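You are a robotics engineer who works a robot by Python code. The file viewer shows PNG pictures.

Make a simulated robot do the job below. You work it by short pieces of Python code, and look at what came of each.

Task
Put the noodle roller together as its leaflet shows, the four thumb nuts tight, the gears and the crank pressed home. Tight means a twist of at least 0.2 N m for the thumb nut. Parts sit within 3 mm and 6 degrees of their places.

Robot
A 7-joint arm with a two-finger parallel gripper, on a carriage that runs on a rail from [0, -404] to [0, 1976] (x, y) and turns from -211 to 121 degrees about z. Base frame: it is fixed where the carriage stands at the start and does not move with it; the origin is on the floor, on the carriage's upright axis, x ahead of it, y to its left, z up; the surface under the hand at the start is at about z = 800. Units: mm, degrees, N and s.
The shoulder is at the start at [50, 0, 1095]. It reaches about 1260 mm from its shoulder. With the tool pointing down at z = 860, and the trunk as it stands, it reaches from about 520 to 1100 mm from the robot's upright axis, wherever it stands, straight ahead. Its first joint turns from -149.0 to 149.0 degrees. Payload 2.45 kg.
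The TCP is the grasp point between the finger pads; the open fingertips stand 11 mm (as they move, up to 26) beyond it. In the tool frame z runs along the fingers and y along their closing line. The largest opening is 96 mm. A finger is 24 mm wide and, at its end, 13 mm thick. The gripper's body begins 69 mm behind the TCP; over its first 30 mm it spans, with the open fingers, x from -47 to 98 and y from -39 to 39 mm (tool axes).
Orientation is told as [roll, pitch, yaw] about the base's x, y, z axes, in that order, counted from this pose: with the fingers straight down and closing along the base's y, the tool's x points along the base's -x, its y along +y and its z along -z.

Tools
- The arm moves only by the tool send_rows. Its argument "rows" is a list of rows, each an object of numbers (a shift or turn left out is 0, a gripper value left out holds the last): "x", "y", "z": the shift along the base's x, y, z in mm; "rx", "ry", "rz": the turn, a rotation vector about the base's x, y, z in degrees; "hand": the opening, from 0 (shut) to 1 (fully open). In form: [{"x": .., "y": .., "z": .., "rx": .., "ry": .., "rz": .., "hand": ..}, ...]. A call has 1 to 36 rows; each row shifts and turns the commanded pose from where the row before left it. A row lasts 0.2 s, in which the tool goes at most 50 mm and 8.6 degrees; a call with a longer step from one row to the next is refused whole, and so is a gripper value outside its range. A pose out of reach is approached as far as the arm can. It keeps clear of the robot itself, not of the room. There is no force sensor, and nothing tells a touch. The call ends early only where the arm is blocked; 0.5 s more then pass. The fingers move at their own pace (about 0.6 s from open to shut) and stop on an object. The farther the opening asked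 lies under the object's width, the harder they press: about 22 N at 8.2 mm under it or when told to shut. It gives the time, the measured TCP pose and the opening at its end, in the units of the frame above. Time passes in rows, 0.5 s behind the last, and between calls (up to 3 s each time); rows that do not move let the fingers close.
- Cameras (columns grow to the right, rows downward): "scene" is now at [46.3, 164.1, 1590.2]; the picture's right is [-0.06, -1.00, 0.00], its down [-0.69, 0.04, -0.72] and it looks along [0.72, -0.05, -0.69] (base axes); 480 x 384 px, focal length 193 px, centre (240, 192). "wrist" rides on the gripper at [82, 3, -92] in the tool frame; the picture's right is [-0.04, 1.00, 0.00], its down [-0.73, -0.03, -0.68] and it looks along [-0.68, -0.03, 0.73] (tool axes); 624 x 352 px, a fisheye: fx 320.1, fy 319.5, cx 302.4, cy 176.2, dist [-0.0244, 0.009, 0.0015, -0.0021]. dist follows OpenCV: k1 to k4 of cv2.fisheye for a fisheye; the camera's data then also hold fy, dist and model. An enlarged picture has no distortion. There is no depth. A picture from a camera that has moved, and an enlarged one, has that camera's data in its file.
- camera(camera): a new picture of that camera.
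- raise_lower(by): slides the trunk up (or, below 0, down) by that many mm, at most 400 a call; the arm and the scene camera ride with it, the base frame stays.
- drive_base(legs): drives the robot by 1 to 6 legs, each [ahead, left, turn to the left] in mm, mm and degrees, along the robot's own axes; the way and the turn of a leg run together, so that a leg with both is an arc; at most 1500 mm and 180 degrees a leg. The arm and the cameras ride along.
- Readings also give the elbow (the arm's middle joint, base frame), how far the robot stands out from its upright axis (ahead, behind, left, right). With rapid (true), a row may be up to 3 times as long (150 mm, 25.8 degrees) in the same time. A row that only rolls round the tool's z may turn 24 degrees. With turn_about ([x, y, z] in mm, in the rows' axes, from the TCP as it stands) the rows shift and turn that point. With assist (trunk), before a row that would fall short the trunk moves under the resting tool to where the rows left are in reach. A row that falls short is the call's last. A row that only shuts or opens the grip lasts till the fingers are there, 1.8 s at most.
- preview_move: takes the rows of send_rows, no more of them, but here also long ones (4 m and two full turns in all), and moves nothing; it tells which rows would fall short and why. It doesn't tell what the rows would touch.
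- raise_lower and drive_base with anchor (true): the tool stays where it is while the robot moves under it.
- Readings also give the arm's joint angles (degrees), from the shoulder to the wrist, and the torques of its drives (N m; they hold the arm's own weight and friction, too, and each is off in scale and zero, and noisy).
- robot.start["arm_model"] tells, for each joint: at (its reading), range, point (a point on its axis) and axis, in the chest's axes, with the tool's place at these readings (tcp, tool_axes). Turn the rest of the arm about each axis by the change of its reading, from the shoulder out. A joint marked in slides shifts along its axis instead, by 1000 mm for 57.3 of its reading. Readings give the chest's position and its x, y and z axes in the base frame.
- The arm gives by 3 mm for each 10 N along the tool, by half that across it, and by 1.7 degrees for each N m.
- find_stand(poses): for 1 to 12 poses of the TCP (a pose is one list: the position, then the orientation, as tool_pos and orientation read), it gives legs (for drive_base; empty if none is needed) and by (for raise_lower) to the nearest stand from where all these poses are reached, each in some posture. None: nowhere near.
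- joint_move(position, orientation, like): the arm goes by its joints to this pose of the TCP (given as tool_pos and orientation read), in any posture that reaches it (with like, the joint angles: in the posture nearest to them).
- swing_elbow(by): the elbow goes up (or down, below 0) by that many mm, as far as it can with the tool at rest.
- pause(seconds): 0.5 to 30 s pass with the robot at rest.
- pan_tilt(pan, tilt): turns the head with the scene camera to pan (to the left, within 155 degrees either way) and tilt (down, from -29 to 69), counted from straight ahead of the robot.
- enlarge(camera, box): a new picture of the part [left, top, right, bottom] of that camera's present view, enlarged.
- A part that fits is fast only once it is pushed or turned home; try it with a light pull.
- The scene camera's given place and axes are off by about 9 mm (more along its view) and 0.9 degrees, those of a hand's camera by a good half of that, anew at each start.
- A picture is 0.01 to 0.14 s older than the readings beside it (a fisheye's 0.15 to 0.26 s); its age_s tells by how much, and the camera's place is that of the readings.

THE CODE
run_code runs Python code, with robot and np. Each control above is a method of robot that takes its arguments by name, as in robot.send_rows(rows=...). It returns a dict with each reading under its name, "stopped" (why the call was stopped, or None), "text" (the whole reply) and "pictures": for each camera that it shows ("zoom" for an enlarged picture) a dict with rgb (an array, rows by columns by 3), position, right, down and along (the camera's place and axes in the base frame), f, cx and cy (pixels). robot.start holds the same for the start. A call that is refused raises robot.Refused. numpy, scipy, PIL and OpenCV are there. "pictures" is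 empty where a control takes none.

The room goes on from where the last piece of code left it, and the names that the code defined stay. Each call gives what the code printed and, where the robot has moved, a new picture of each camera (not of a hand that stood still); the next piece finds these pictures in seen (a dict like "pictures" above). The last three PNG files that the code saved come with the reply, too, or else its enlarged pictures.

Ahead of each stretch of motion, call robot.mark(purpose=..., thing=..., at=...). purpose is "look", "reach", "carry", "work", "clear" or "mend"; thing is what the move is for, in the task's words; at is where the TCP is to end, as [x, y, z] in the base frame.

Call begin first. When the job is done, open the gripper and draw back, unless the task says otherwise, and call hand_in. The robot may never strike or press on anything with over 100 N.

Request:
begin()

```text
The code runs in /workdir/runs/start0.
time: 0.0
tool_pos: [642.6, -406.3, 1103.0]
orientation: [0.0, 0.0, 0.0]
gripper_width: 96.0
joint angles: [34.5, 107.3, 9.2, 7.6, 0.0, -107.3, -34.5]
joint torques: [0.85, 20.83, 13.36, 9.82, 0.04, 0.0, -0.05]
elbow: [566.6, -352.2, 1288.5]
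trunk travel left (down, up): [-600.0, 110.0]
robot x, y, heading: [0.4, 1.4, -0.1]
stands out: [694.0, 267.0, 2186.0, 614.0]
chest position: [-0.1, 0.2, 1094.7]
chest axes: [[1.0, 0.0, 0.0], [0.0, 1.0, 0.0], [0.0, 0.0, 1.0]]
head pan, tilt: [-3.7, 43.9]
at 0 s; pictures: scene, wrist
```

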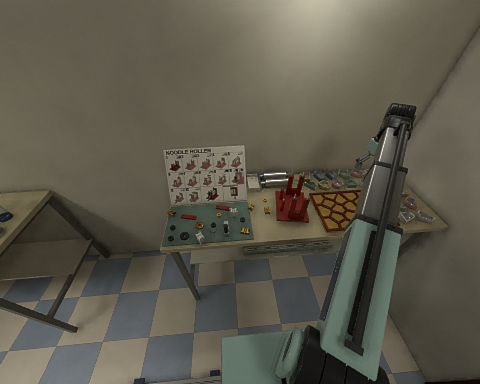

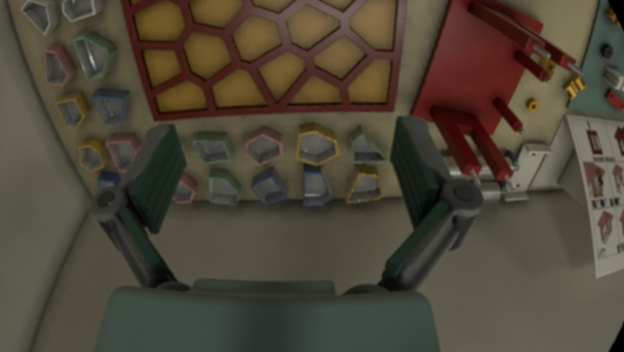

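```python
from PIL import Image
import cv2, json
print(robot.start.keys())
print(robot.start['arm_model'])
p=robot.start['pictures']['scene']
print({k:v for k,v in p.items() if k!='rgb'})
r=robot.enlarge(camera='scene', box=[160,140,250,208])
print(r['text'])
z=r['pictures']['zoom']; print({k:(v if k!='rgb' else v.shape) for k,v in z.items()})
r=robot.enlarge(camera='scene', box=[160,190,260,255])
r=robot.enlarge(camera='scene', box=[240,160,320,230])
```

```text
dict_keys(['stopped', 'text', 'time', 'tool_pos', 'orientation', 'gripper_width', 'joint angles', 'joint torques', 'elbow', 'trunk travel left (down, up)', 'robot x, y, heading', 'stands out', 'chest position', 'chest axes', 'head pan, tilt', 'pictures', 'arm_model'])
{'at': [34.51, 107.29, 9.2, 7.61, 0.0, -107.29, -34.51], 'range': [[-147.0, 147.0], [38.0, 138.0], [0.0, 17.0], [0.0, 17.0], [-164.0, 164.0], [-115.0, 115.0], [-172.0, 172.0]], 'point': [[50.0, 0.0, -130.0], [50.0, 0.0, 0.0], [443.8, -270.8, 148.8], [564.0, -353.4, 194.2], [564.0, -353.4, 194.2], [642.7, -407.5, 223.9], [642.7, -407.5, 158.9]], 'axis': [[0.0, 0.0, -1.0], [-0.5665, -0.824, 0.0], [0.7868, -0.5409, 0.2973], [0.7868, -0.5409, 0.2973], [0.7868, -0.5409, 0.2973], [-0.5666, -0.824, 0.0], [0.0, -0.0001, -1.0]], 'slides': [False, False, True, True, False, False, False], 'tcp': [642.7, -407.5, 7.3], 'tool_axes': [[-1.0, 0.0, 0.0], [0.0, 1.0, -0.0001], [0.0, -0.0001, -1.0]]}
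{'position': array([  46.3,  164.1, 1590.2]), 'right': array([-0.0649, -0.9979,  0.    ]), 'down': array([-0.6915,  0.045 , -0.721 ]), 'along': array([ 0.7195, -0.0468, -0.6929]), 'f': 192.6, 'cx': 240.0, 'cy': 192.0, 'age_s': 0.121}
5.33 times; it has an f, cx and cy of its own
{'position': array([  46.3,  164.1, 1590.2]), 'right': array([-0.0649, -0.9979,  0.    ]), 'down': array([-0.6915,  0.045 , -0.721 ]), 'along': array([ 0.7195, -0.0468, -0.6929]), 'f': 1027.2, 'cx': 426.7, 'cy': 288.0, 'age_s': 0.121, 'rgb': (384, 480, 3)}
at 0 s; pictures: 002_zoom.png, 003_zoom.png, 004_zoom.png
```

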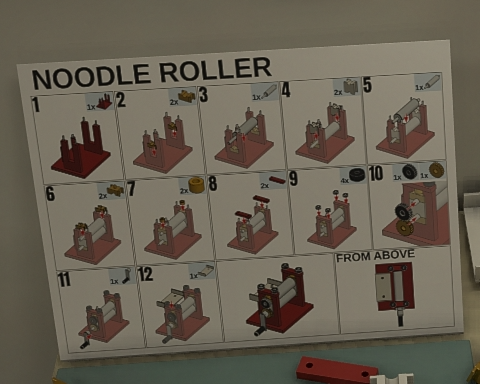

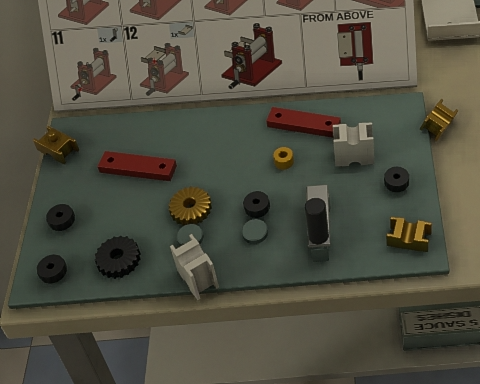

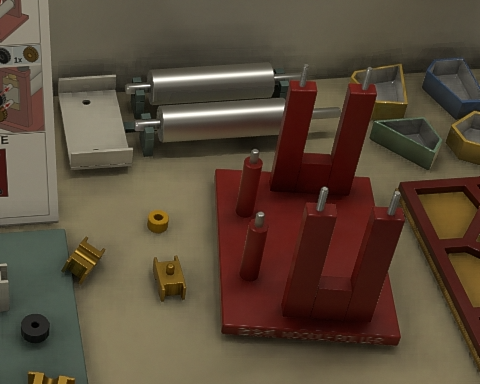

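```python
def zoom(cam, box, name=None, scale=2):
    r=robot.enlarge(camera=cam, box=box)
    z=r['pictures']['zoom']
    if name:
        im=Image.fromarray(z['rgb']); im=im.resize((int(im.width*scale),int(im.height*scale)),Image.LANCZOS); im.save(name)
    return z
zoom('scene',[163,152,208,188],'a.png')
zoom('scene',[200,148,248,186],'b.png')
zoom('scene',[166,175,216,205],'c.png')
```

```text
at 0 s; pictures: a.png, b.png, c.png
```

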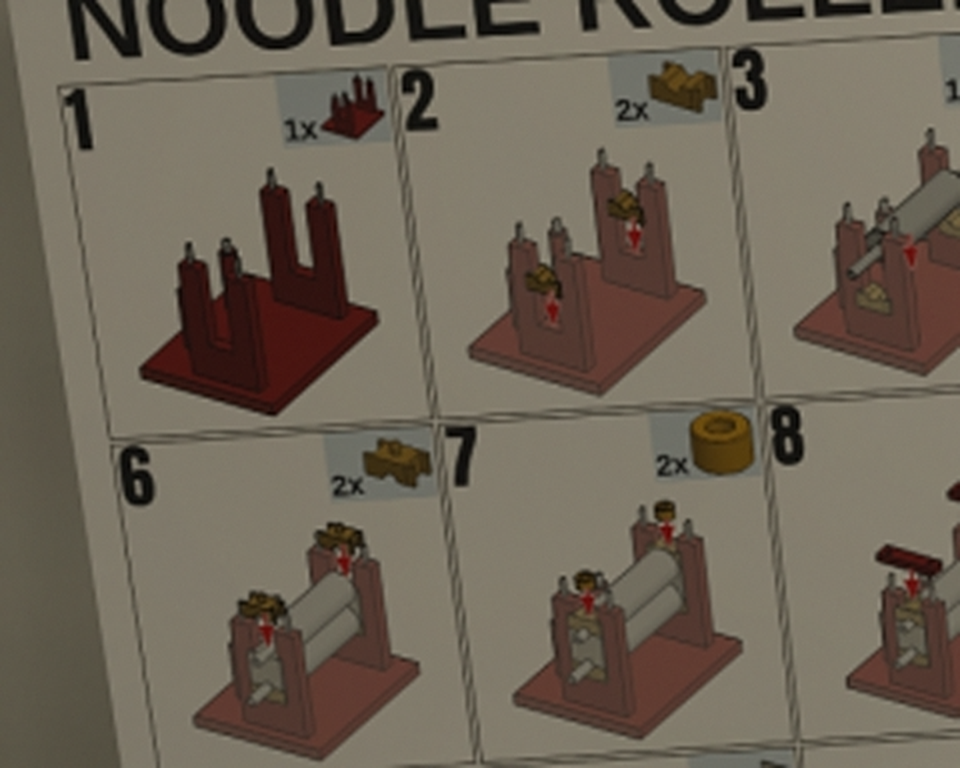

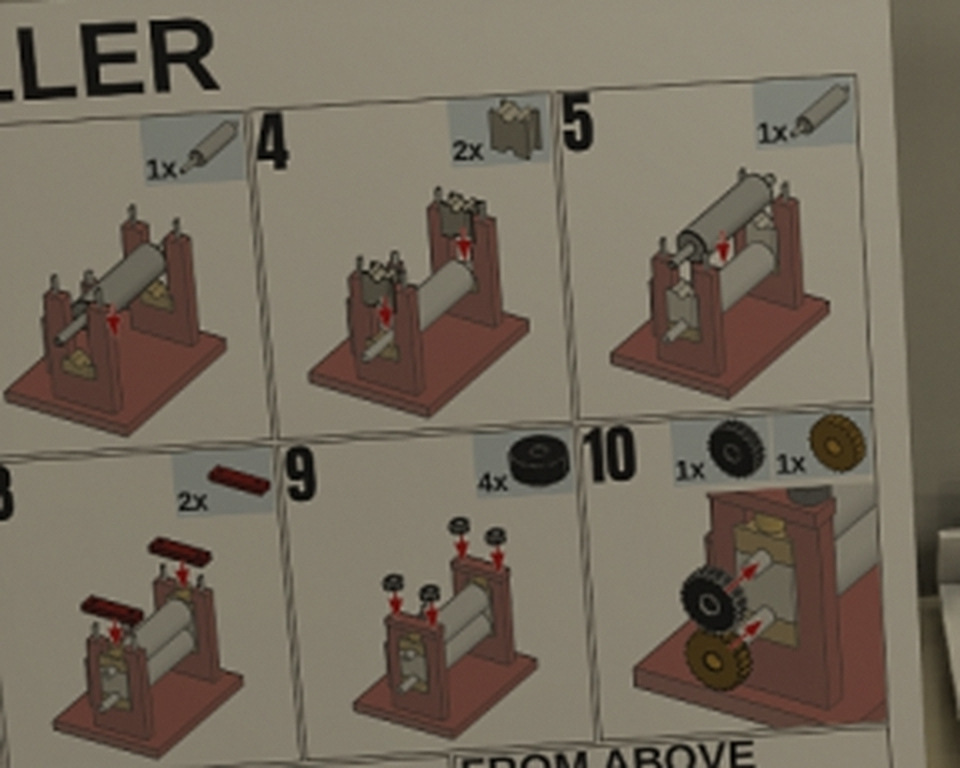

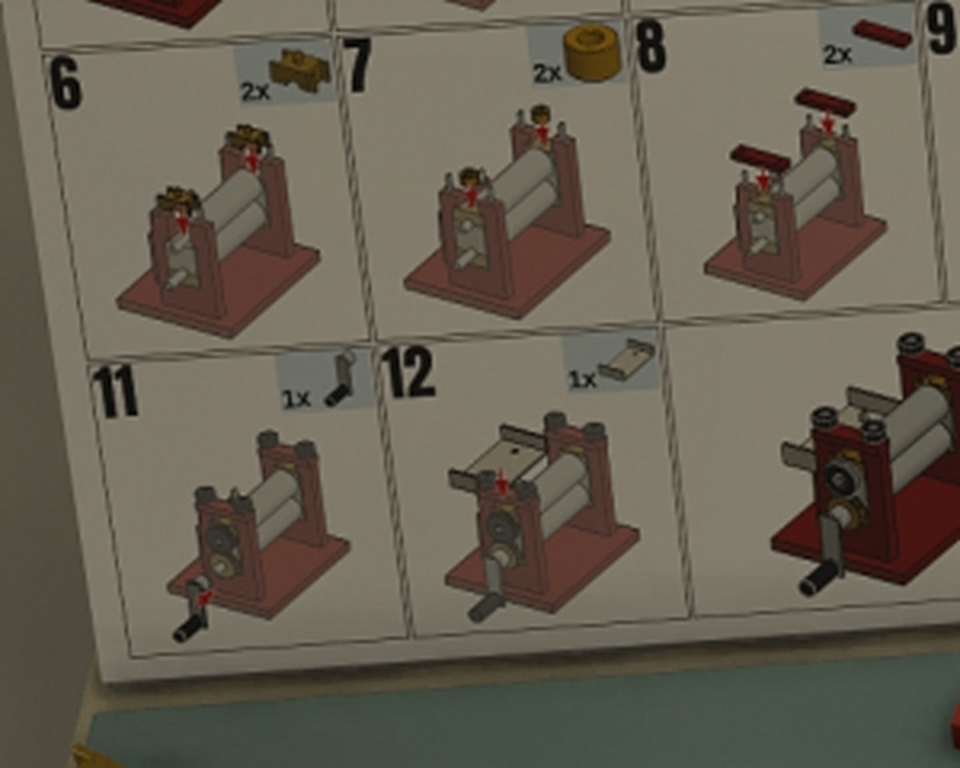

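```python
zoom('scene',[200,178,250,205],'a.png')
zoom('scene',[162,203,212,248],'b.png')
zoom('scene',[208,196,262,244],'c.png')
```

```text
at 0 s; pictures: a.png, b.png, c.png
```

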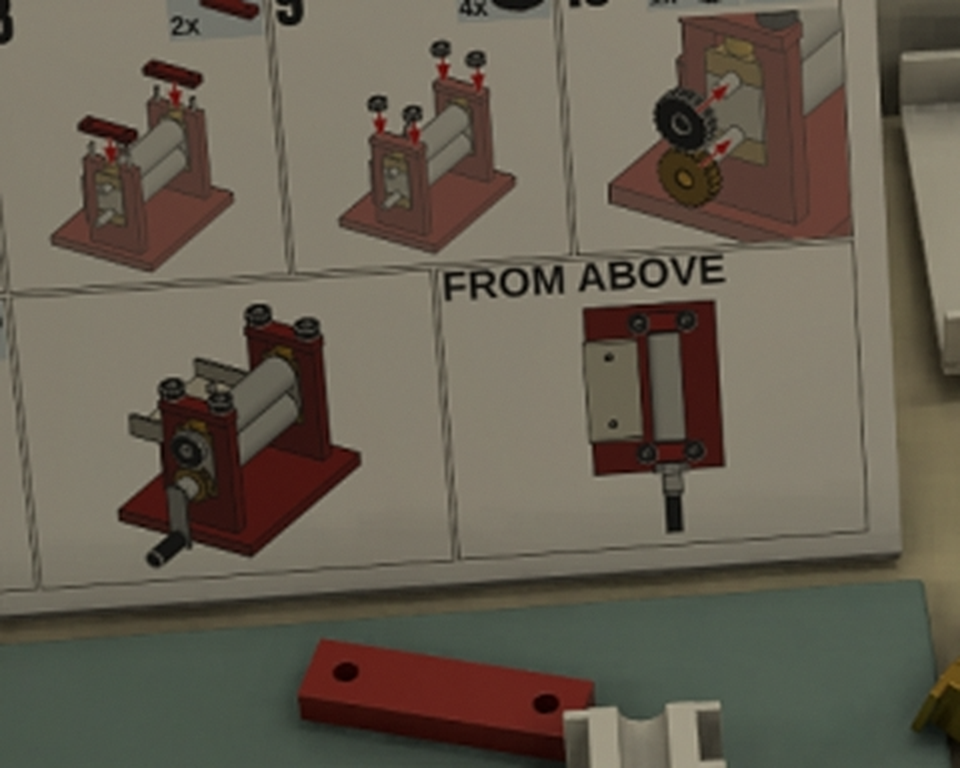

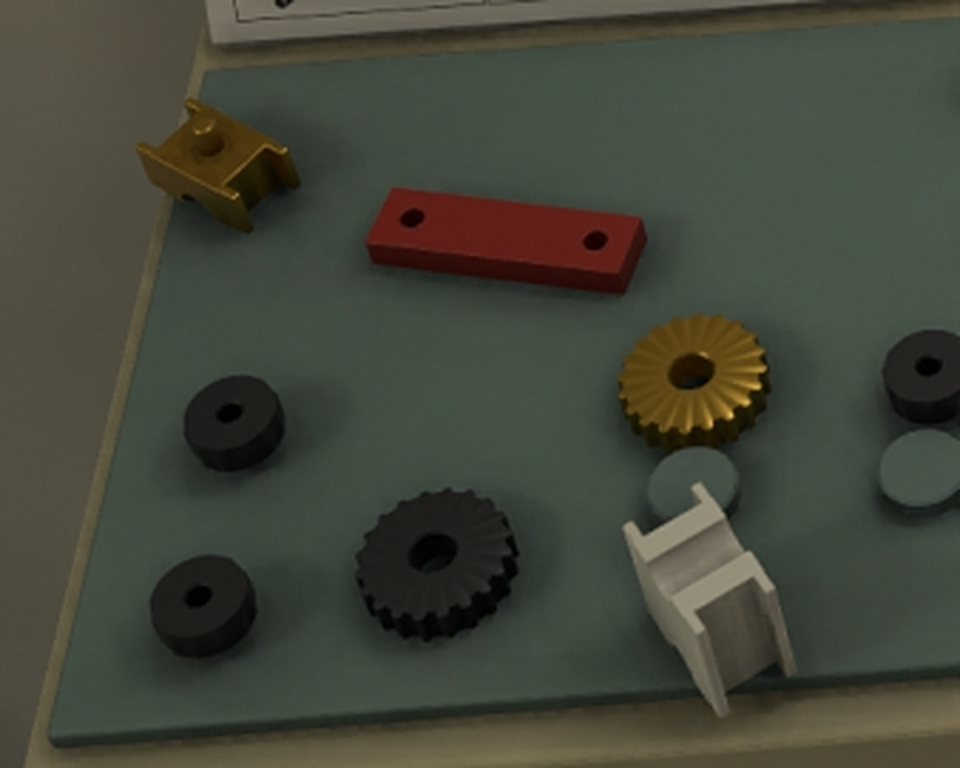

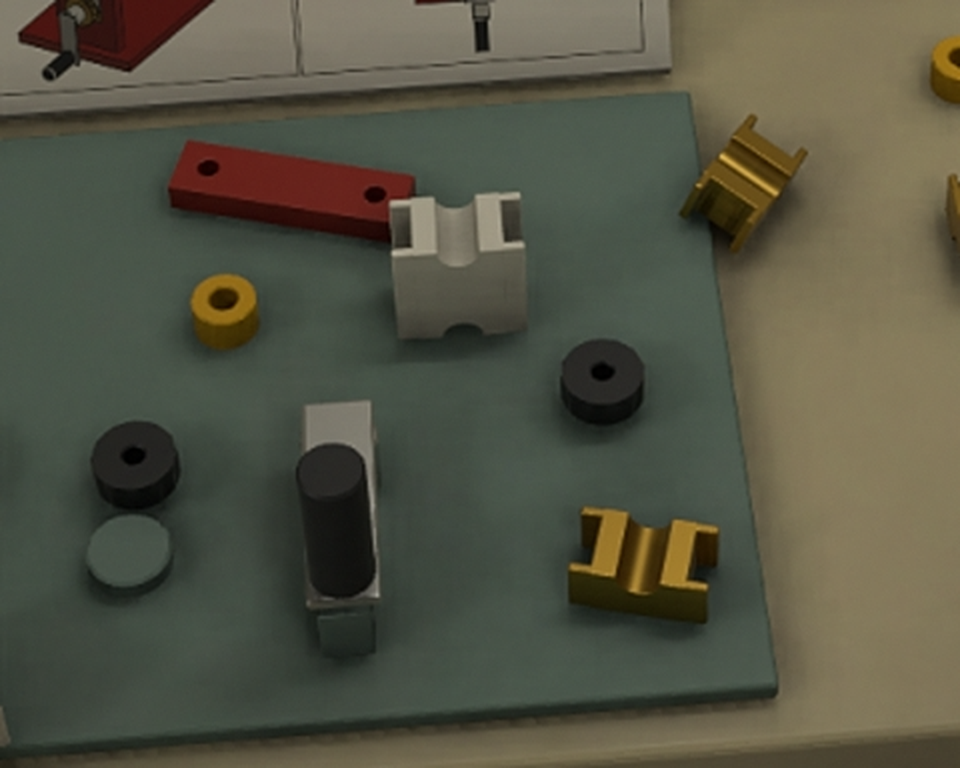

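```python
zoom('scene',[244,165,304,205],'a.png')
zoom('scene',[264,168,320,226],'b.png')
zoom('wrist',[400,0,624,220],'c.png')
```

```text
at 0 s; pictures: a.png, b.png, c.png
```

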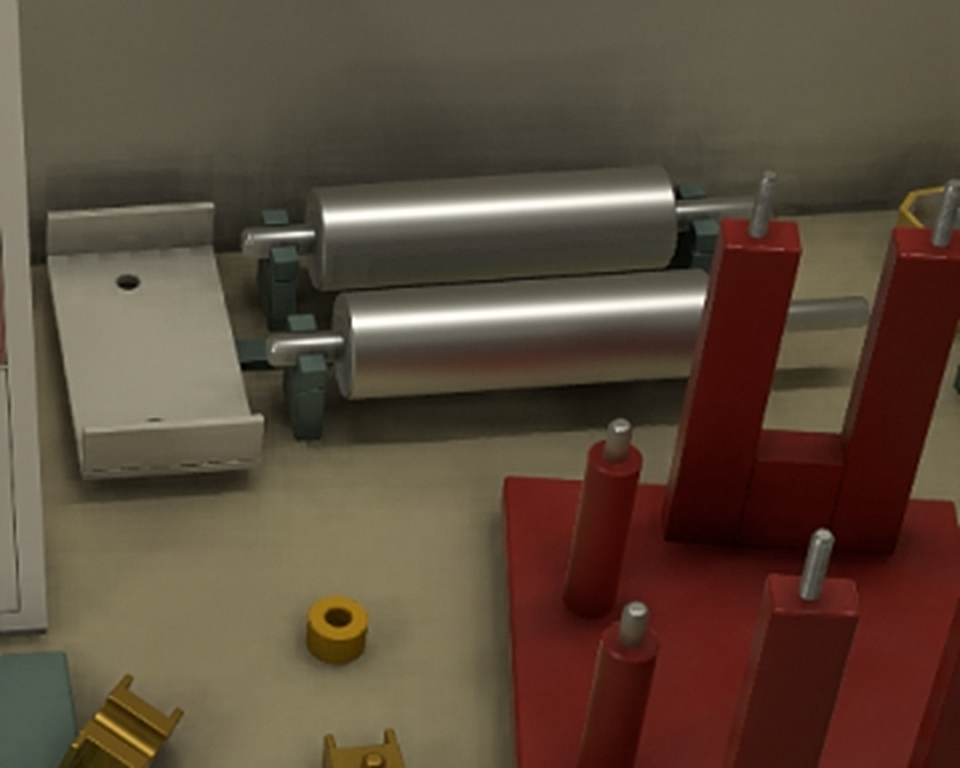

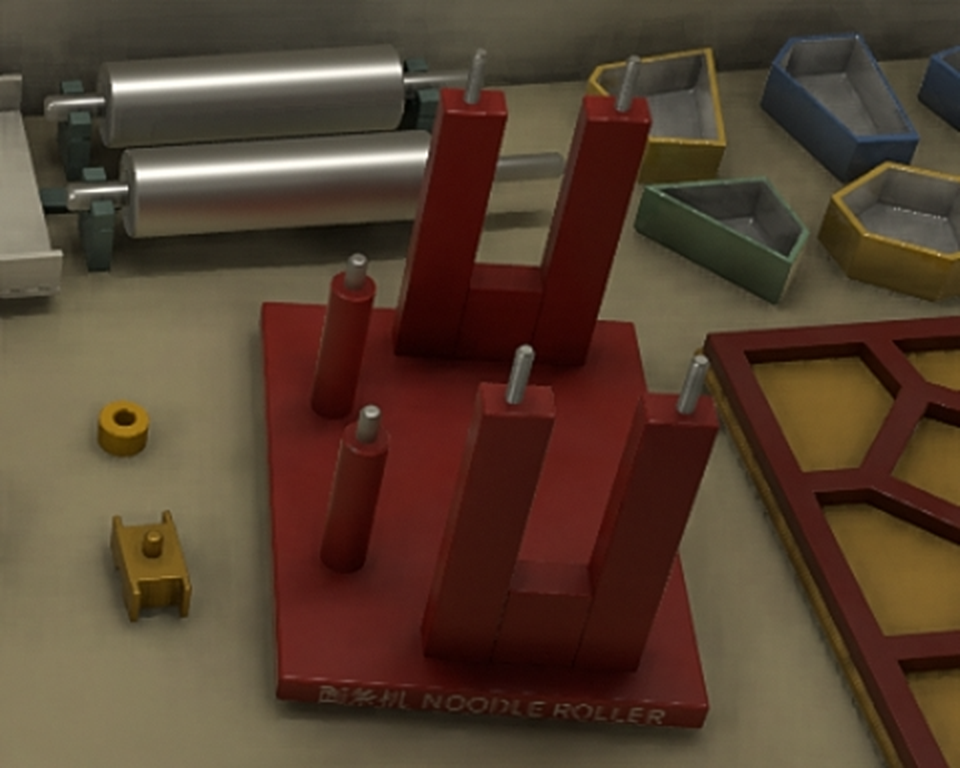

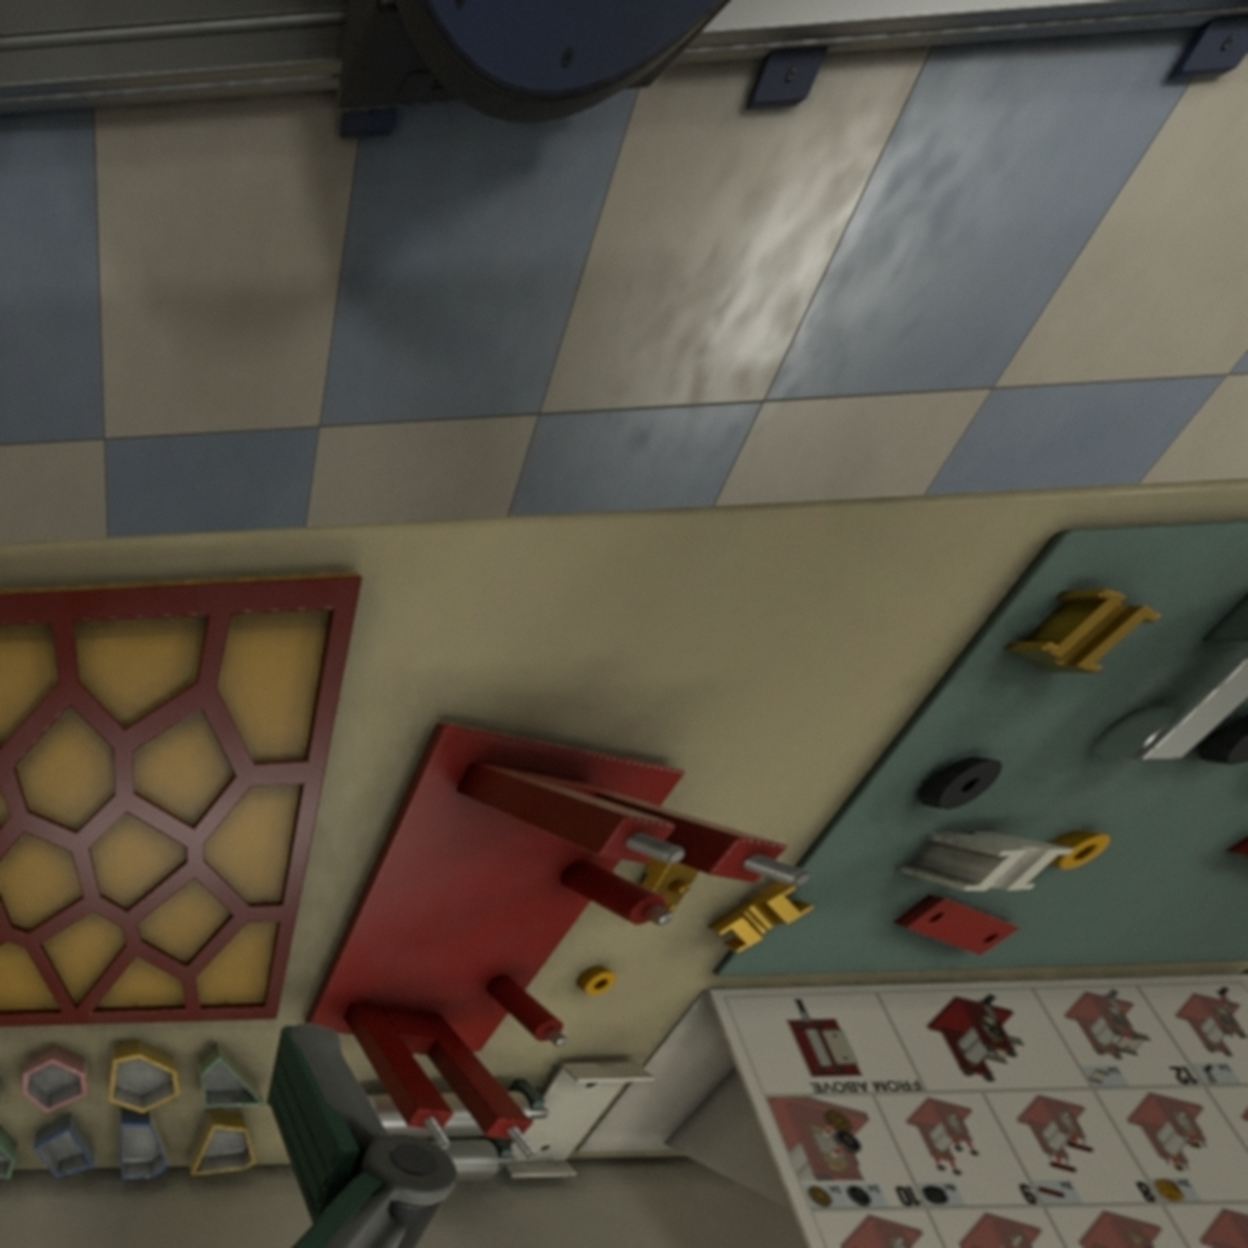

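```python
import time, os, pickle
print(cv2.__version__, os.cpu_count())
from scipy.spatial.transform import Rotation as Rot
from scipy.optimize import least_squares
np.set_printoptions(precision=2, suppress=True, linewidth=160)
R0=np.diag([-1.,1,-1])
def ori2R(o): return Rot.from_euler('xyz',o,degrees=True).as_matrix()@R0
def R2ori(R): return Rot.from_matrix(R@R0.T).as_euler('xyz',degrees=True)
w=robot.start['pictures']['wrist']
print({k:v for k,v in w.items() if k!='rgb'})
Rt=ori2R(robot.start['orientation']); pt=np.array(robot.start['tool_pos'])
print(Rt.T@(w['position']-pt), [ (Rt.T@w[k]).round(4).tolist() for k in ('right','down','along')])
def ray(c,u,v):
    if c.get('dist') is not None:
        K=np.array([[c['f'],0,c['cx']],[0,c['fy'],c['cy']],[0,0,1.]])
        x,y=cv2.fisheye.undistortPoints(np.array([[[u,v]]],float),K,np.array(c['dist'],float))[0,0]
    else:
        x=(u-c['cx'])/c['f']; y=(v-c['cy'])/c['f']
    d=c['right']*x+c['down']*y+c['along']
    return np.array(c['position'],float), d/np.linalg.norm(d)
def onz(c,u,v,z):
    o,d=ray(c,u,v); return o+d*(z-o[2])/d[2]
def tri(obs):
    A=np.zeros((3,3));b=np.zeros(3);rs=[]
    for c,u,v in obs:
        o,d=ray(c,u,v); M=np.eye(3)-np.outer(d,d); A+=M;b+=M@o; rs.append((o,M))
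    X=np.linalg.solve(A,b)
    return X,[round(float(np.linalg.norm(M@(X-o))),2) for o,M in rs]
zs=zoom('scene',[264,168,320,226]); zw=zoom('wrist',[400,0,624,220]); zm1=zoom('scene',[162,203,212,248]); zm2=zoom('scene',[208,196,262,244]); zr=zoom('scene',[244,165,304,205])
print({k:(v if k!='rgb' else v.shape) for k,v in zw.items()})
for n,a,b in [('stud NR',(700,357),(680,855)),('stud NL',(526,348),(803,878)),('stud FR',(634,58),(446,1142)),('stud FL',(481,51),(528,1155)),('base NR',(707,706),(442,727)),('base NL',(277,681),(683,772)),('bush',(123,417),(601,984)),('pin',(153,534),(686,888))]:
    print(n,*tri([(zs,a[0]/2,a[1]/2),(zw,b[0]/2,b[1]/2)]))
os.system('rm -f a.png b.png c.png')
```

```text
4.12.0 2
{'position': array([ 559.3, -404.3, 1193.5]), 'right': array([0.04, 1.  , 0.  ]), 'down': array([ 0.73, -0.03,  0.68]), 'along': array([ 0.68, -0.03, -0.73]), 'f': 320.1, 'cx': 302.4, 'cy': 176.2, 'fy': 319.5, 'dist': array([-0.02,  0.01,  0.  , -0.  ]), 'model': 'fisheye', 'age_s': 0.219}
[ 83.3   2.  -90.5] [[-0.0393, 0.9992, -0.0004], [-0.7331, -0.0291, -0.6796], [-0.679, -0.0263, 0.7336]]
{'position': array([ 559.3, -404.3, 1193.5]), 'right': array([0.04, 1.  , 0.  ]), 'down': array([ 0.73, -0.03,  0.68]), 'along': array([ 0.68, -0.03, -0.73]), 'f': 263.2, 'cx': 59.2, 'cy': 564.4, 'age_s': 0.219, 'rgb': (624, 624, 3)}
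stud NR [ 634.53 -186.42  975.96] [7.73, 7.73]
stud NL [ 645.49 -129.18  973.58] [7.2, 7.2]
stud FR [ 797.23 -212.71  971.78] [10.29, 10.29]
stud FL [ 811.04 -156.24  969.3 ] [8.66, 8.66]
base NR [ 606.6  -219.24  821.31] [5.53, 5.53]
base NL [634.71 -61.83 813.98] [4.7, 4.7]
bush [779.22 -25.49 810.09] [5.52, 5.52]
pin [700.75 -23.92 825.1 ] [5.39, 5.39]
at 0 s; pictures: 016_zoom.png, 017_zoom.png, 018_zoom.png
```

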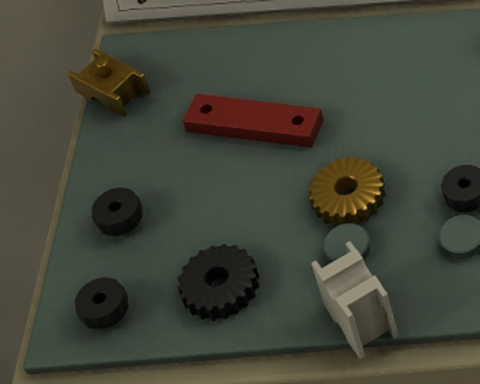

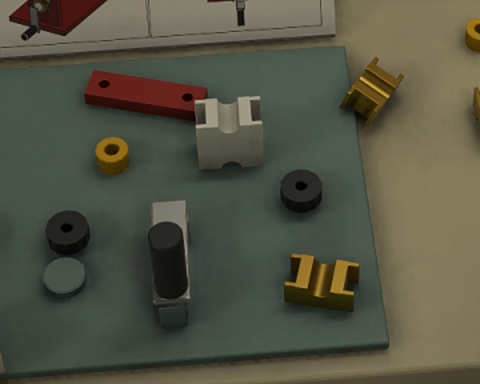

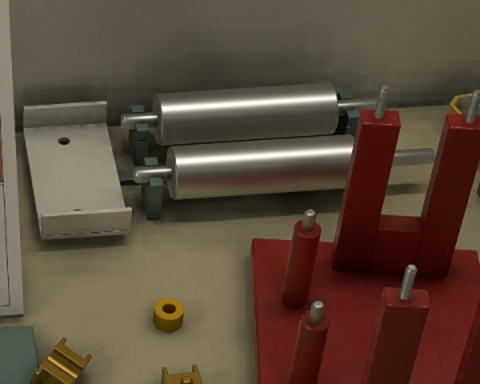

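```python
def P(c,u,v,z): return onz(c,u/2,v/2,z)
items=[('topblk1 pin',zm1,205,127,830),('bar1 h1',zm1,412,217,812),('bar1 h2',zm1,595,240,812),('nutA',zm1,230,412,815),('nutB',zm1,198,596,815),('gearK',zm1,433,551,818),('gearB',zm1,692,369,818),('disc1',zm1,693,484,808),('white1',zm1,693,570,840),
('bar2 h1',zm2,208,167,812),('bar2 h2',zm2,375,194,812),('white2',zm2,457,222,840),('bush1',zm2,224,298,815),('nutC',zm2,133,455,815),('nutD',zm2,602,371,815),('disc2',zm2,129,550,808),('crank top',zm2,332,470,880),('low1',zm2,645,550,820),('low2',zm2,745,172,820),
('low1 c1',zm2,582,510,820),('low1 c2',zm2,718,527,820),('low1 c3',zm2,707,589,820),('low1 c4',zm2,570,566,820),
('low2 c1',zm2,752,118,820),('low2 c2',zm2,807,152,820),('low2 c3',zm2,738,238,820),('low2 c4',zm2,682,210,820),
('mat NR',zm2,777,690,803),('mat FR',zm2,690,93,803),('mat NL',zm1,50,737,803),('mat FL',zm1,205,72,803),
('rollF l',zr,245,240,830),('rollF r',zr,775,205,830),('rollN l',zr,270,350,830),('rollN r',zr,868,310,830),('tray h1',zr,128,281,815),('tray h2',zr,155,420,815),('bush2',zr,337,617,812),('post1',zr,620,425,890),('post2',zr,636,608,890)]
for n,c,u,v,z in items: print(n,P(c,u,v,z))
zl=zoom('scene',[160,140,250,208],'a.png',1)
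for u,v in [(60,360),(462,332)]: print(onz(zl,u,v,800))
print(robot.preview_move(rows=[dict(y=440,z=-200)])['text'])
```

```text
topblk1 pin [721.3  479.02 830.  ]
bar1 h1 [696.92 416.99 812.  ]
bar1 h2 [684.38 360.73 812.  ]
nutA [625.59 457.41 815.  ]
nutB [564.42 454.69 815.  ]
gearK [572.73 391.91 818.  ]
gearB [629.95 326.21 818.  ]
disc1 [597.22 324.56 808.  ]
white1 [547.28 315.65 840.  ]
bar2 h1 [749.62 237.62 812.  ]
bar2 h2 [733.83 181.54 812.  ]
white2 [695.46 154.95 840.  ]
bush1 [689.65 231.19 815.  ]
nutC [628.91 258.4  815.  ]
nutD [652.07 111.38 815.  ]
disc2 [598.7  259.23 808.  ]
crank top [571.2  194.35 880.  ]
low1 [580.22 103.92 820.  ]
low2 [728.5   57.79 820.  ]
low1 c1 [595.85 121.7  820.  ]
low1 c2 [587.03  81.32 820.  ]
low1 c3 [565.29  86.81 820.  ]
low1 c4 [575.99 126.67 820.  ]
low2 c1 [752.75  52.76 820.  ]
low2 c2 [736.09  36.01 820.  ]
low2 c3 [699.91  63.2  820.  ]
low2 c4 [713.16  80.36 820.  ]
mat NR [540.47  68.06 803.  ]
mat FR [781.6   70.66 803.  ]
mat NL [530.77 490.19 803.  ]
mat FL [768.67 494.66 803.  ]
rollF l [971.56 -16.77 830.  ]
rollF r [ 979.66 -228.59  830.  ]
rollN l [906.31 -17.19 830.  ]
rollN r [ 914.47 -247.2   830.  ]
tray h1 [967.6   28.84 815.  ]
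tray h2 [886.75  27.65 815.  ]
bush2 [784.24 -24.61 812.  ]
post1 [ 792.82 -114.77  890.  ]
post2 [ 708.05 -100.61  890.  ]
[784.16 496.36 800.  ]
[797.05  77.67 800.  ]
every row is in reach
at 0 s; pictures: scene, wrist, a.png
```

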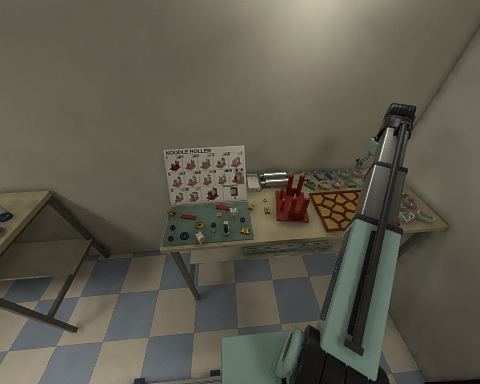

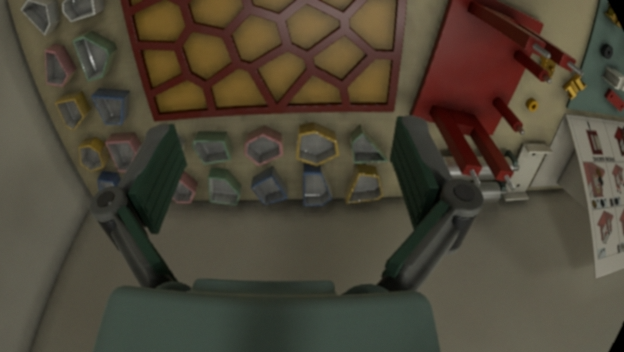

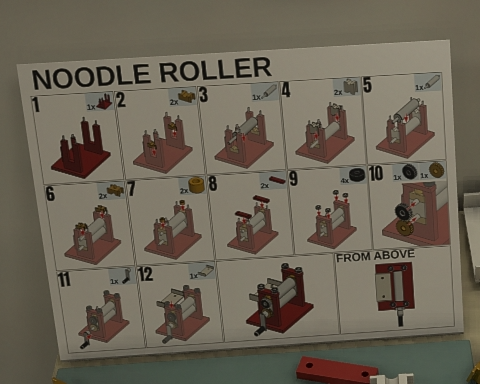

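```python
STOPS=[]   # each: dict(pos,ori,R,w,q,wrist(cam),scene(cam),pics{})
def camd(c): return {k:v for k,v in c.items() if k!='rgb'}
def newstop(r):
    s=dict(id=len(STOPS),pos=np.array(r['tool_pos']),ori=np.array(r['orientation']),w=r['gripper_width'],q=np.array(r['joint angles']),tq=np.array(r['joint torques']),chest=np.array(r['chest position']),pics={})
    s['R']=ori2R(s['ori'])
    s['wrist']=robot.camera(camera='wrist')['pictures']['wrist']
    s['scene']=robot.camera(camera='scene')['pictures']['scene']
    STOPS.append(s); return s
def proj(c,X):
    X=np.atleast_2d(X).astype(float)
    Y=(X-c['position'])@np.array([c['right'],c['down'],c['along']]).T
    if c.get('dist') is not None:
        rr=np.hypot(Y[:,0],Y[:,1]); th=np.arctan2(rr,Y[:,2]); k=c['dist']
        td=th*(1+k[0]*th**2+k[1]*th**4+k[2]*th**6+k[3]*th**8); s=td/np.maximum(rr,1e-9)
        return np.c_[c['f']*Y[:,0]*s+c['cx'],c['fy']*Y[:,1]*s+c['cy']]
    return np.c_[c['f']*Y[:,0]/Y[:,2]+c['cx'],c['f']*Y[:,1]/Y[:,2]+c['cy']]
def look(cam,X,half,name=None,key=None,scale=None):
    s=STOPS[-1]; c=s[cam]; u,v=proj(c,X)[0]; d=np.linalg.norm(np.array(X)-c['position'])
    h=c['f']*half/d
    H,W=c['rgb'].shape[:2]
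    box=[max(0,u-h),max(0,v-h),min(W,u+h),min(H,v+h)]
    if box[2]-box[0]<8 or box[3]-box[1]<8: print('out of view',key,u,v); return None
    z=robot.enlarge(camera=cam,box=[int(round(b)) for b in box])['pictures']['zoom']
    z['stop']=s['id']; z['cam']=cam
    s['pics'][key or name]=z
    if name: show(z,name,scale)
    return z
def zbox(cam,box,name=None,key=None,scale=None):
    s=STOPS[-1]
    z=robot.enlarge(camera=cam,box=box)['pictures']['zoom']; z['stop']=s['id']; z['cam']=cam
    s['pics'][key or name]=z
    if name: show(z,name,scale)
    return z
def bright(a,g=0.75): return (255*(a/255.)**g).astype(np.uint8)
def show(z,name,scale=None,g=0.75):
    scale=scale or 2
    im=Image.fromarray(bright(z['rgb'],g)); im.resize((int(im.width*scale),int(im.height*scale)),Image.BICUBIC).save(name)
s=newstop(robot.start)
t=time.time()
z=zbox('wrist',[410,0,580,200],'a.png','frame'); print(camd(z),time.time()-t)
z=zbox('wrist',[110,110,210,240],'b.png','fingL'); print(camd(z))
z=zbox('wrist',[380,110,480,240],'c.png','fingR'); print(camd(z))
for k,b in dict(frame=[264,168,320,226],m1=[162,203,212,248],m2=[208,196,262,244],roll=[244,165,304,205]).items(): zbox('scene',b,None,'s_'+k)
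```

```text
{'position': array([ 559.3, -404.3, 1193.5]), 'right': array([0.04, 1.  , 0.  ]), 'down': array([ 0.73, -0.03,  0.68]), 'along': array([ 0.68, -0.03, -0.73]), 'f': 565.0, 'cx': -198.6, 'cy': 543.9, 'age_s': 0.219, 'stop': 0, 'cam': 'wrist'} 2.734454870223999
{'position': array([ 559.3, -404.3, 1193.5]), 'right': array([0.04, 1.  , 0.  ]), 'down': array([ 0.73, -0.03,  0.68]), 'along': array([ 0.68, -0.03, -0.73]), 'f': 1307.7, 'cx': 967.7, 'cy': 317.7, 'age_s': 0.219, 'stop': 0, 'cam': 'wrist'}
{'position': array([ 559.3, -404.3, 1193.5]), 'right': array([0.04, 1.  , 0.  ]), 'down': array([ 0.73, -0.03,  0.68]), 'along': array([ 0.68, -0.03, -0.73]), 'f': 1337.8, 'cx': -279.3, 'cy': 317.8, 'age_s': 0.219, 'stop': 0, 'cam': 'wrist'}
at 0 s; pictures: a.png, b.png, c.png
```

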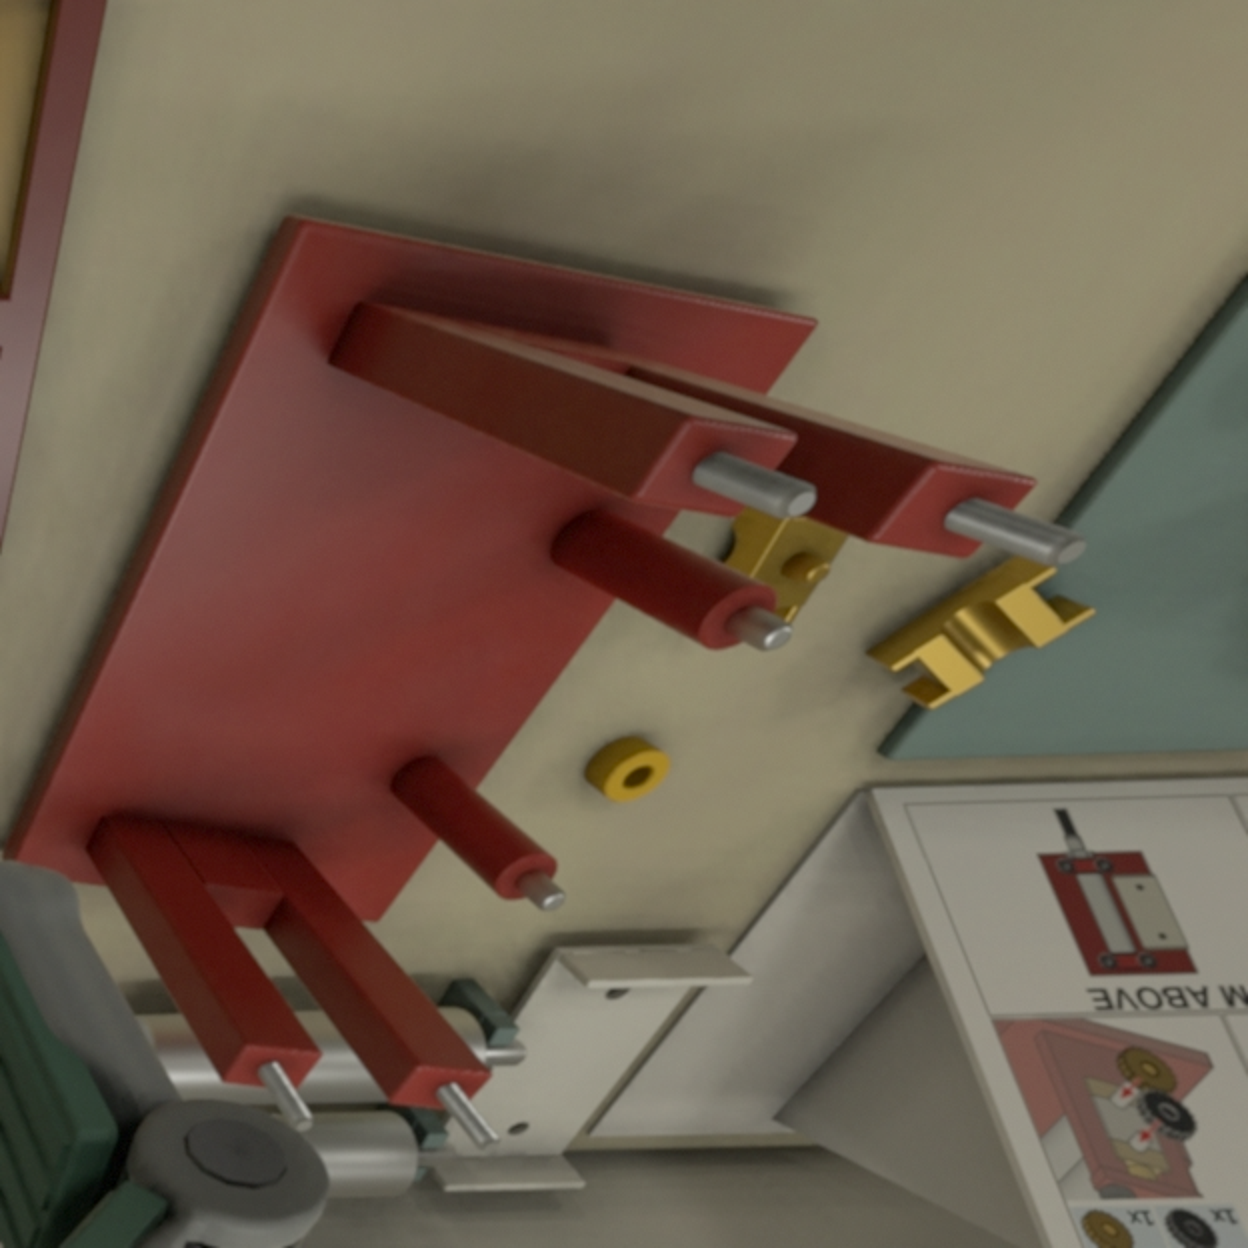

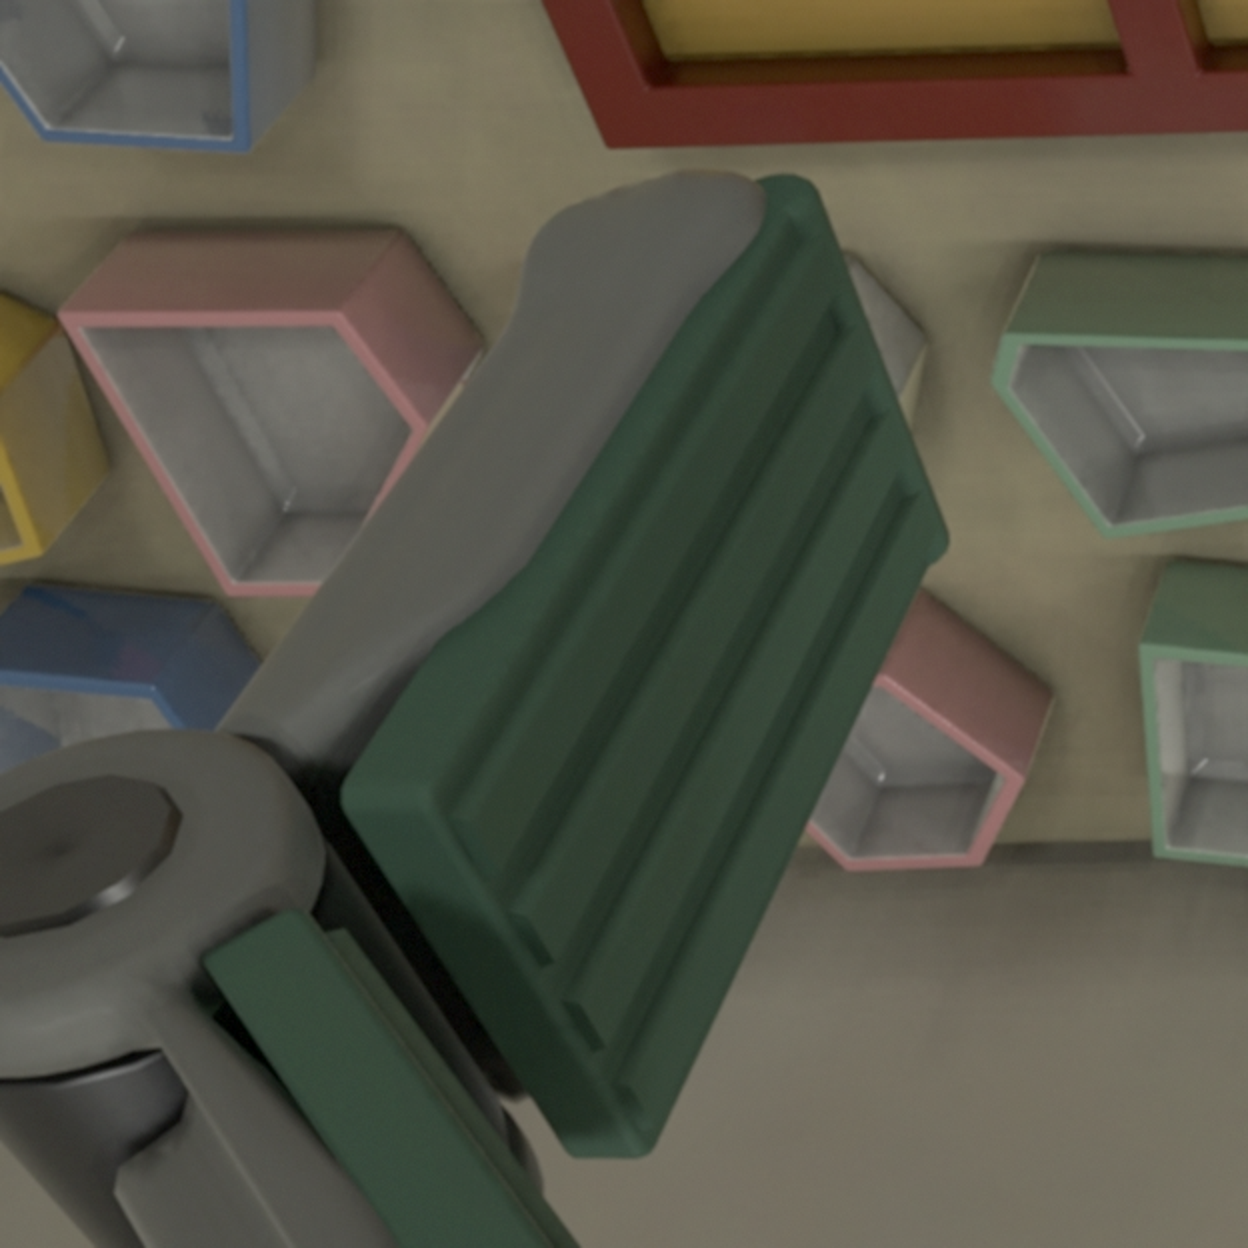

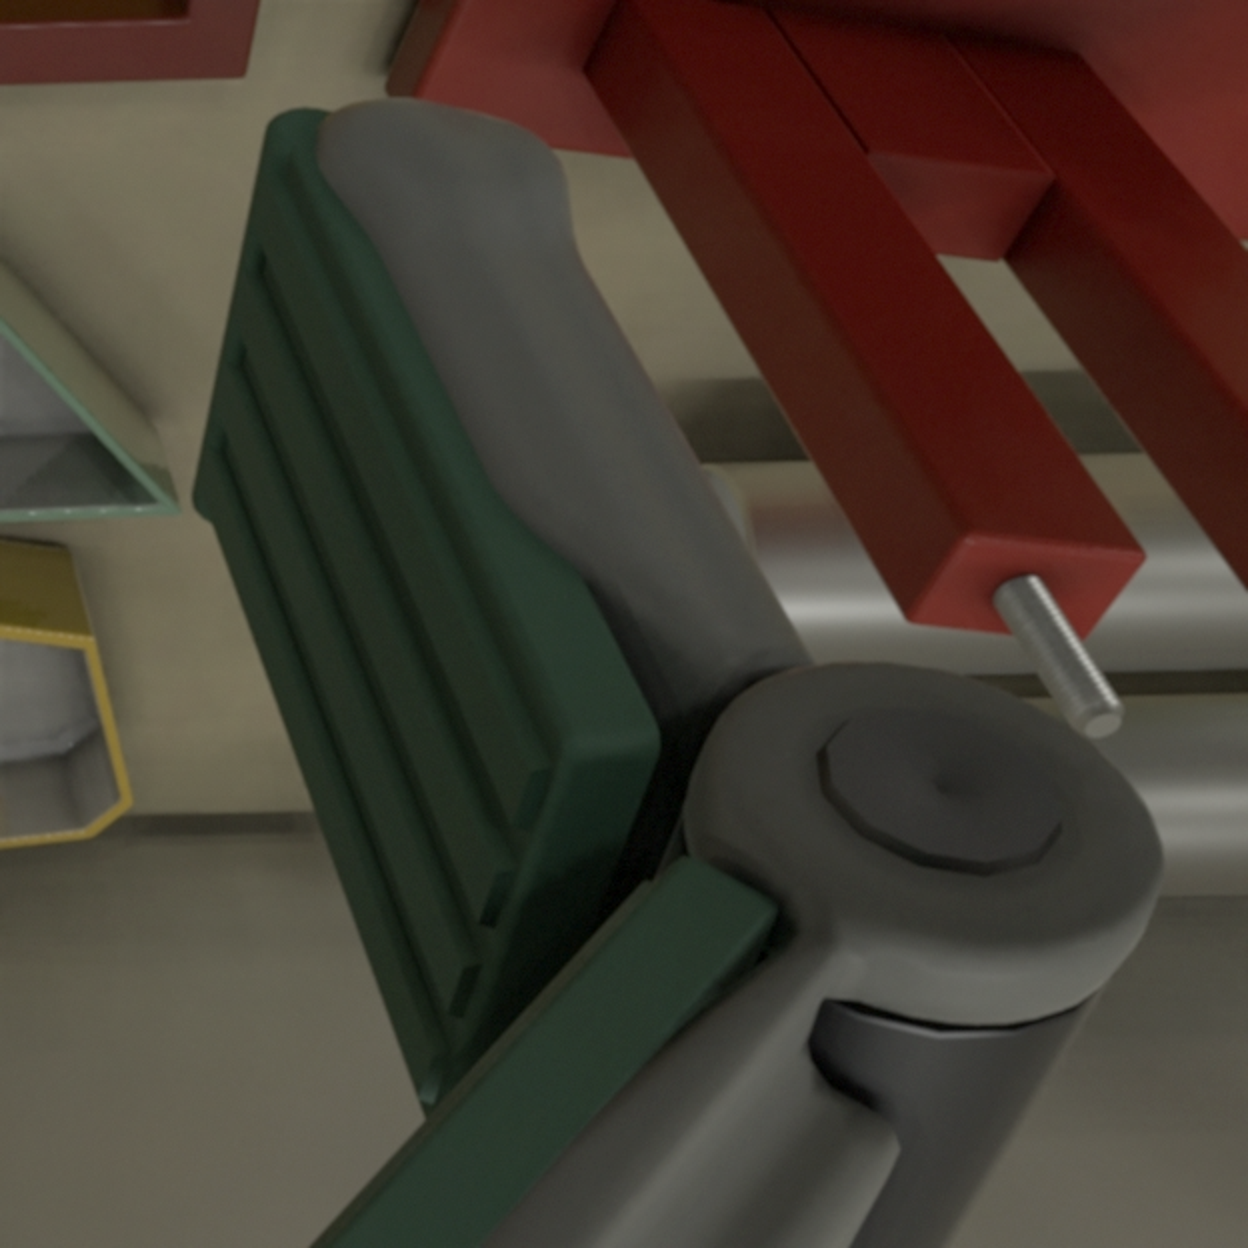

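```python
CMD=dict(p=np.array([642.6,-407.3,1102.0]),R=ori2R([0,0,0]),hand=1.0)
LOG=[]
def yawR(y): return ori2R([0,0,y])
def plan(wps,vmax=42,wmax=8.0,ramp=2,p0=None,R0_=None,h0=None,blend=0):
    """wps: list of (pos,R,hand or None). One flowing path, with ramps at both ends."""
    p=CMD['p'].copy() if p0 is None else np.array(p0,float); R=CMD['R'].copy() if R0_ is None else R0_; h=CMD['hand'] if h0 is None else h0
    segs=[];T=0
    for w in wps:
        q=np.array(w[0],float); Rq=R if w[1] is None else w[1]; hq=h if (len(w)<3 or w[2] is None) else w[2]
        v=w[3] if len(w)>3 else vmax
        rv=Rot.from_matrix(Rq@R.T).as_rotvec()
        d=max(np.linalg.norm(q-p)/v,np.degrees(np.linalg.norm(rv))/wmax,1e-6)
        segs.append((T,d,p,q,R,rv,h,hq)); T+=d; p,R,h=q,Rq,hq
    n=max(1,int(np.ceil(T+(ramp if T>1 else 0)*0.67)))
    while True:
        wt=np.array([min(1,(i+1)/(ramp+1),(n-i)/(ramp+1)) for i in range(n)]); st=wt/wt.sum()*T
        if st.max()<=1.0001: break
        n+=1
    out=[]
    for t in np.cumsum(st):
        for T0,d,a,b,Ra,rv,ha,hb in segs:
            if t<=T0+d+1e-7: break
        f=min(1,max(0,(t-T0)/d)); out.append((a+(b-a)*f,Rot.from_rotvec(rv*f).as_matrix()@Ra,ha+(hb-ha)*f))
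    return out
def torows(poses):
    p,R,h=CMD['p'],CMD['R'],CMD['hand']; rows=[]
    for q,Rq,hq in poses:
        d=q-p; rv=np.degrees(Rot.from_matrix(Rq@R.T).as_rotvec())
        row=dict(x=d[0],y=d[1],z=d[2],rx=rv[0],ry=rv[1],rz=rv[2]); row={k:round(float(v),3) for k,v in row.items()}
        if abs(hq-h)>1e-6: row['hand']=round(float(hq),4)
        rows.append(row); p,R,h=q,Rq,hq
    return rows
def rep(r):
    e=np.array(r['tool_pos'])-CMD['p']; er=np.degrees(Rot.from_matrix(ori2R(r['orientation'])@CMD['R'].T).as_rotvec())
    print('t',r['time'],'pos',r['tool_pos'],'ori',r['orientation'],'w',r['gripper_width'],'err',e,er,'stopped',r['stopped'])
    print('   q',r['joint angles'],'tq',r['joint torques'],'chest',r['chest position'])
    LOG.append(dict(cmd=CMD['p'].copy(),R=CMD['R'].copy(),r={k:v for k,v in r.items() if k!='pictures'}))
def run(poses,stop=True,**kw):
    for i in range(0,len(poses),36):
        ch=poses[i:i+36]; r=robot.send_rows(rows=torows(ch),**kw)
        CMD['p'],CMD['R'],CMD['hand']=ch[-1][0].copy(),ch[-1][1].copy(),ch[-1][2]
        rep(r)
        if r['stopped']: print(r['text']); raise RuntimeError('stopped')
    if stop:
        s=newstop(r); s['cmd']=CMD['p'].copy(); s['cmdR']=CMD['R'].copy()
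        c=s['wrist']; print('   stop',s['id'],'cam in tool',s['R'].T@(c['position']-s['pos']),(s['R'].T@c['along']).round(4).tolist())
    return r
def go(wps,stop=True,**kw): return run(plan(wps,**kw),stop=stop)
def grip(h,stop=True):
    r=robot.send_rows(rows=[dict(hand=float(h))]); CMD['hand']=h; rep(r)
    if stop:
        s=newstop(r); s['cmd']=CMD['p'].copy(); s['cmdR']=CMD['R'].copy(); print('   stop',s['id'])
    return r
def prev(wps,**kw):
    rows=torows(plan(wps,**kw))
    if len(rows)>36:
        rows=torows([(np.array(w[0],float),w[1],CMD['hand']) for w in wps])
    print(len(rows),robot.preview_move(rows=rows)['text'])
prev([([628,-270,1080],yawR(-25)),([605,-60,1035],yawR(-70)),([582,95,885],yawR(-102)),([580,104,830],yawR(-102))])
robot.mark(purpose='reach',thing='lower bearing block 1',at=[580,104,835])
r=go([([628,-270,1080],yawR(-25))])
look('wrist',[640,-158,930],70,'a.png','nearU')
look('wrist',[804,-184,930],70,'b.png','farU')
look('wrist',[740,-140,850],150,'c.png','frame')
```

```text
18 every row is in reach
t 1.8 pos [627.1, -271.6, 1080.2] ori [0.0, 0.0, -25.0] w 96.0 err [-0.9 -1.6  0.2] [ 0.  0. -0.] stopped None
   q [25.2, 107.6, 6.8, 5.2, 0.0, -107.6, -0.1] tq [1.19, 18.0, 13.99, 9.53, 0.25, -0.06, 0.06] chest [-0.1, 0.2, 1094.7]
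   stop 1 cam in tool [ 80.99   4.27 -91.6 ] [-0.6781, -0.0262, 0.7345]
at 2 s; pictures: scene, wrist, a.png, b.png, c.png
```

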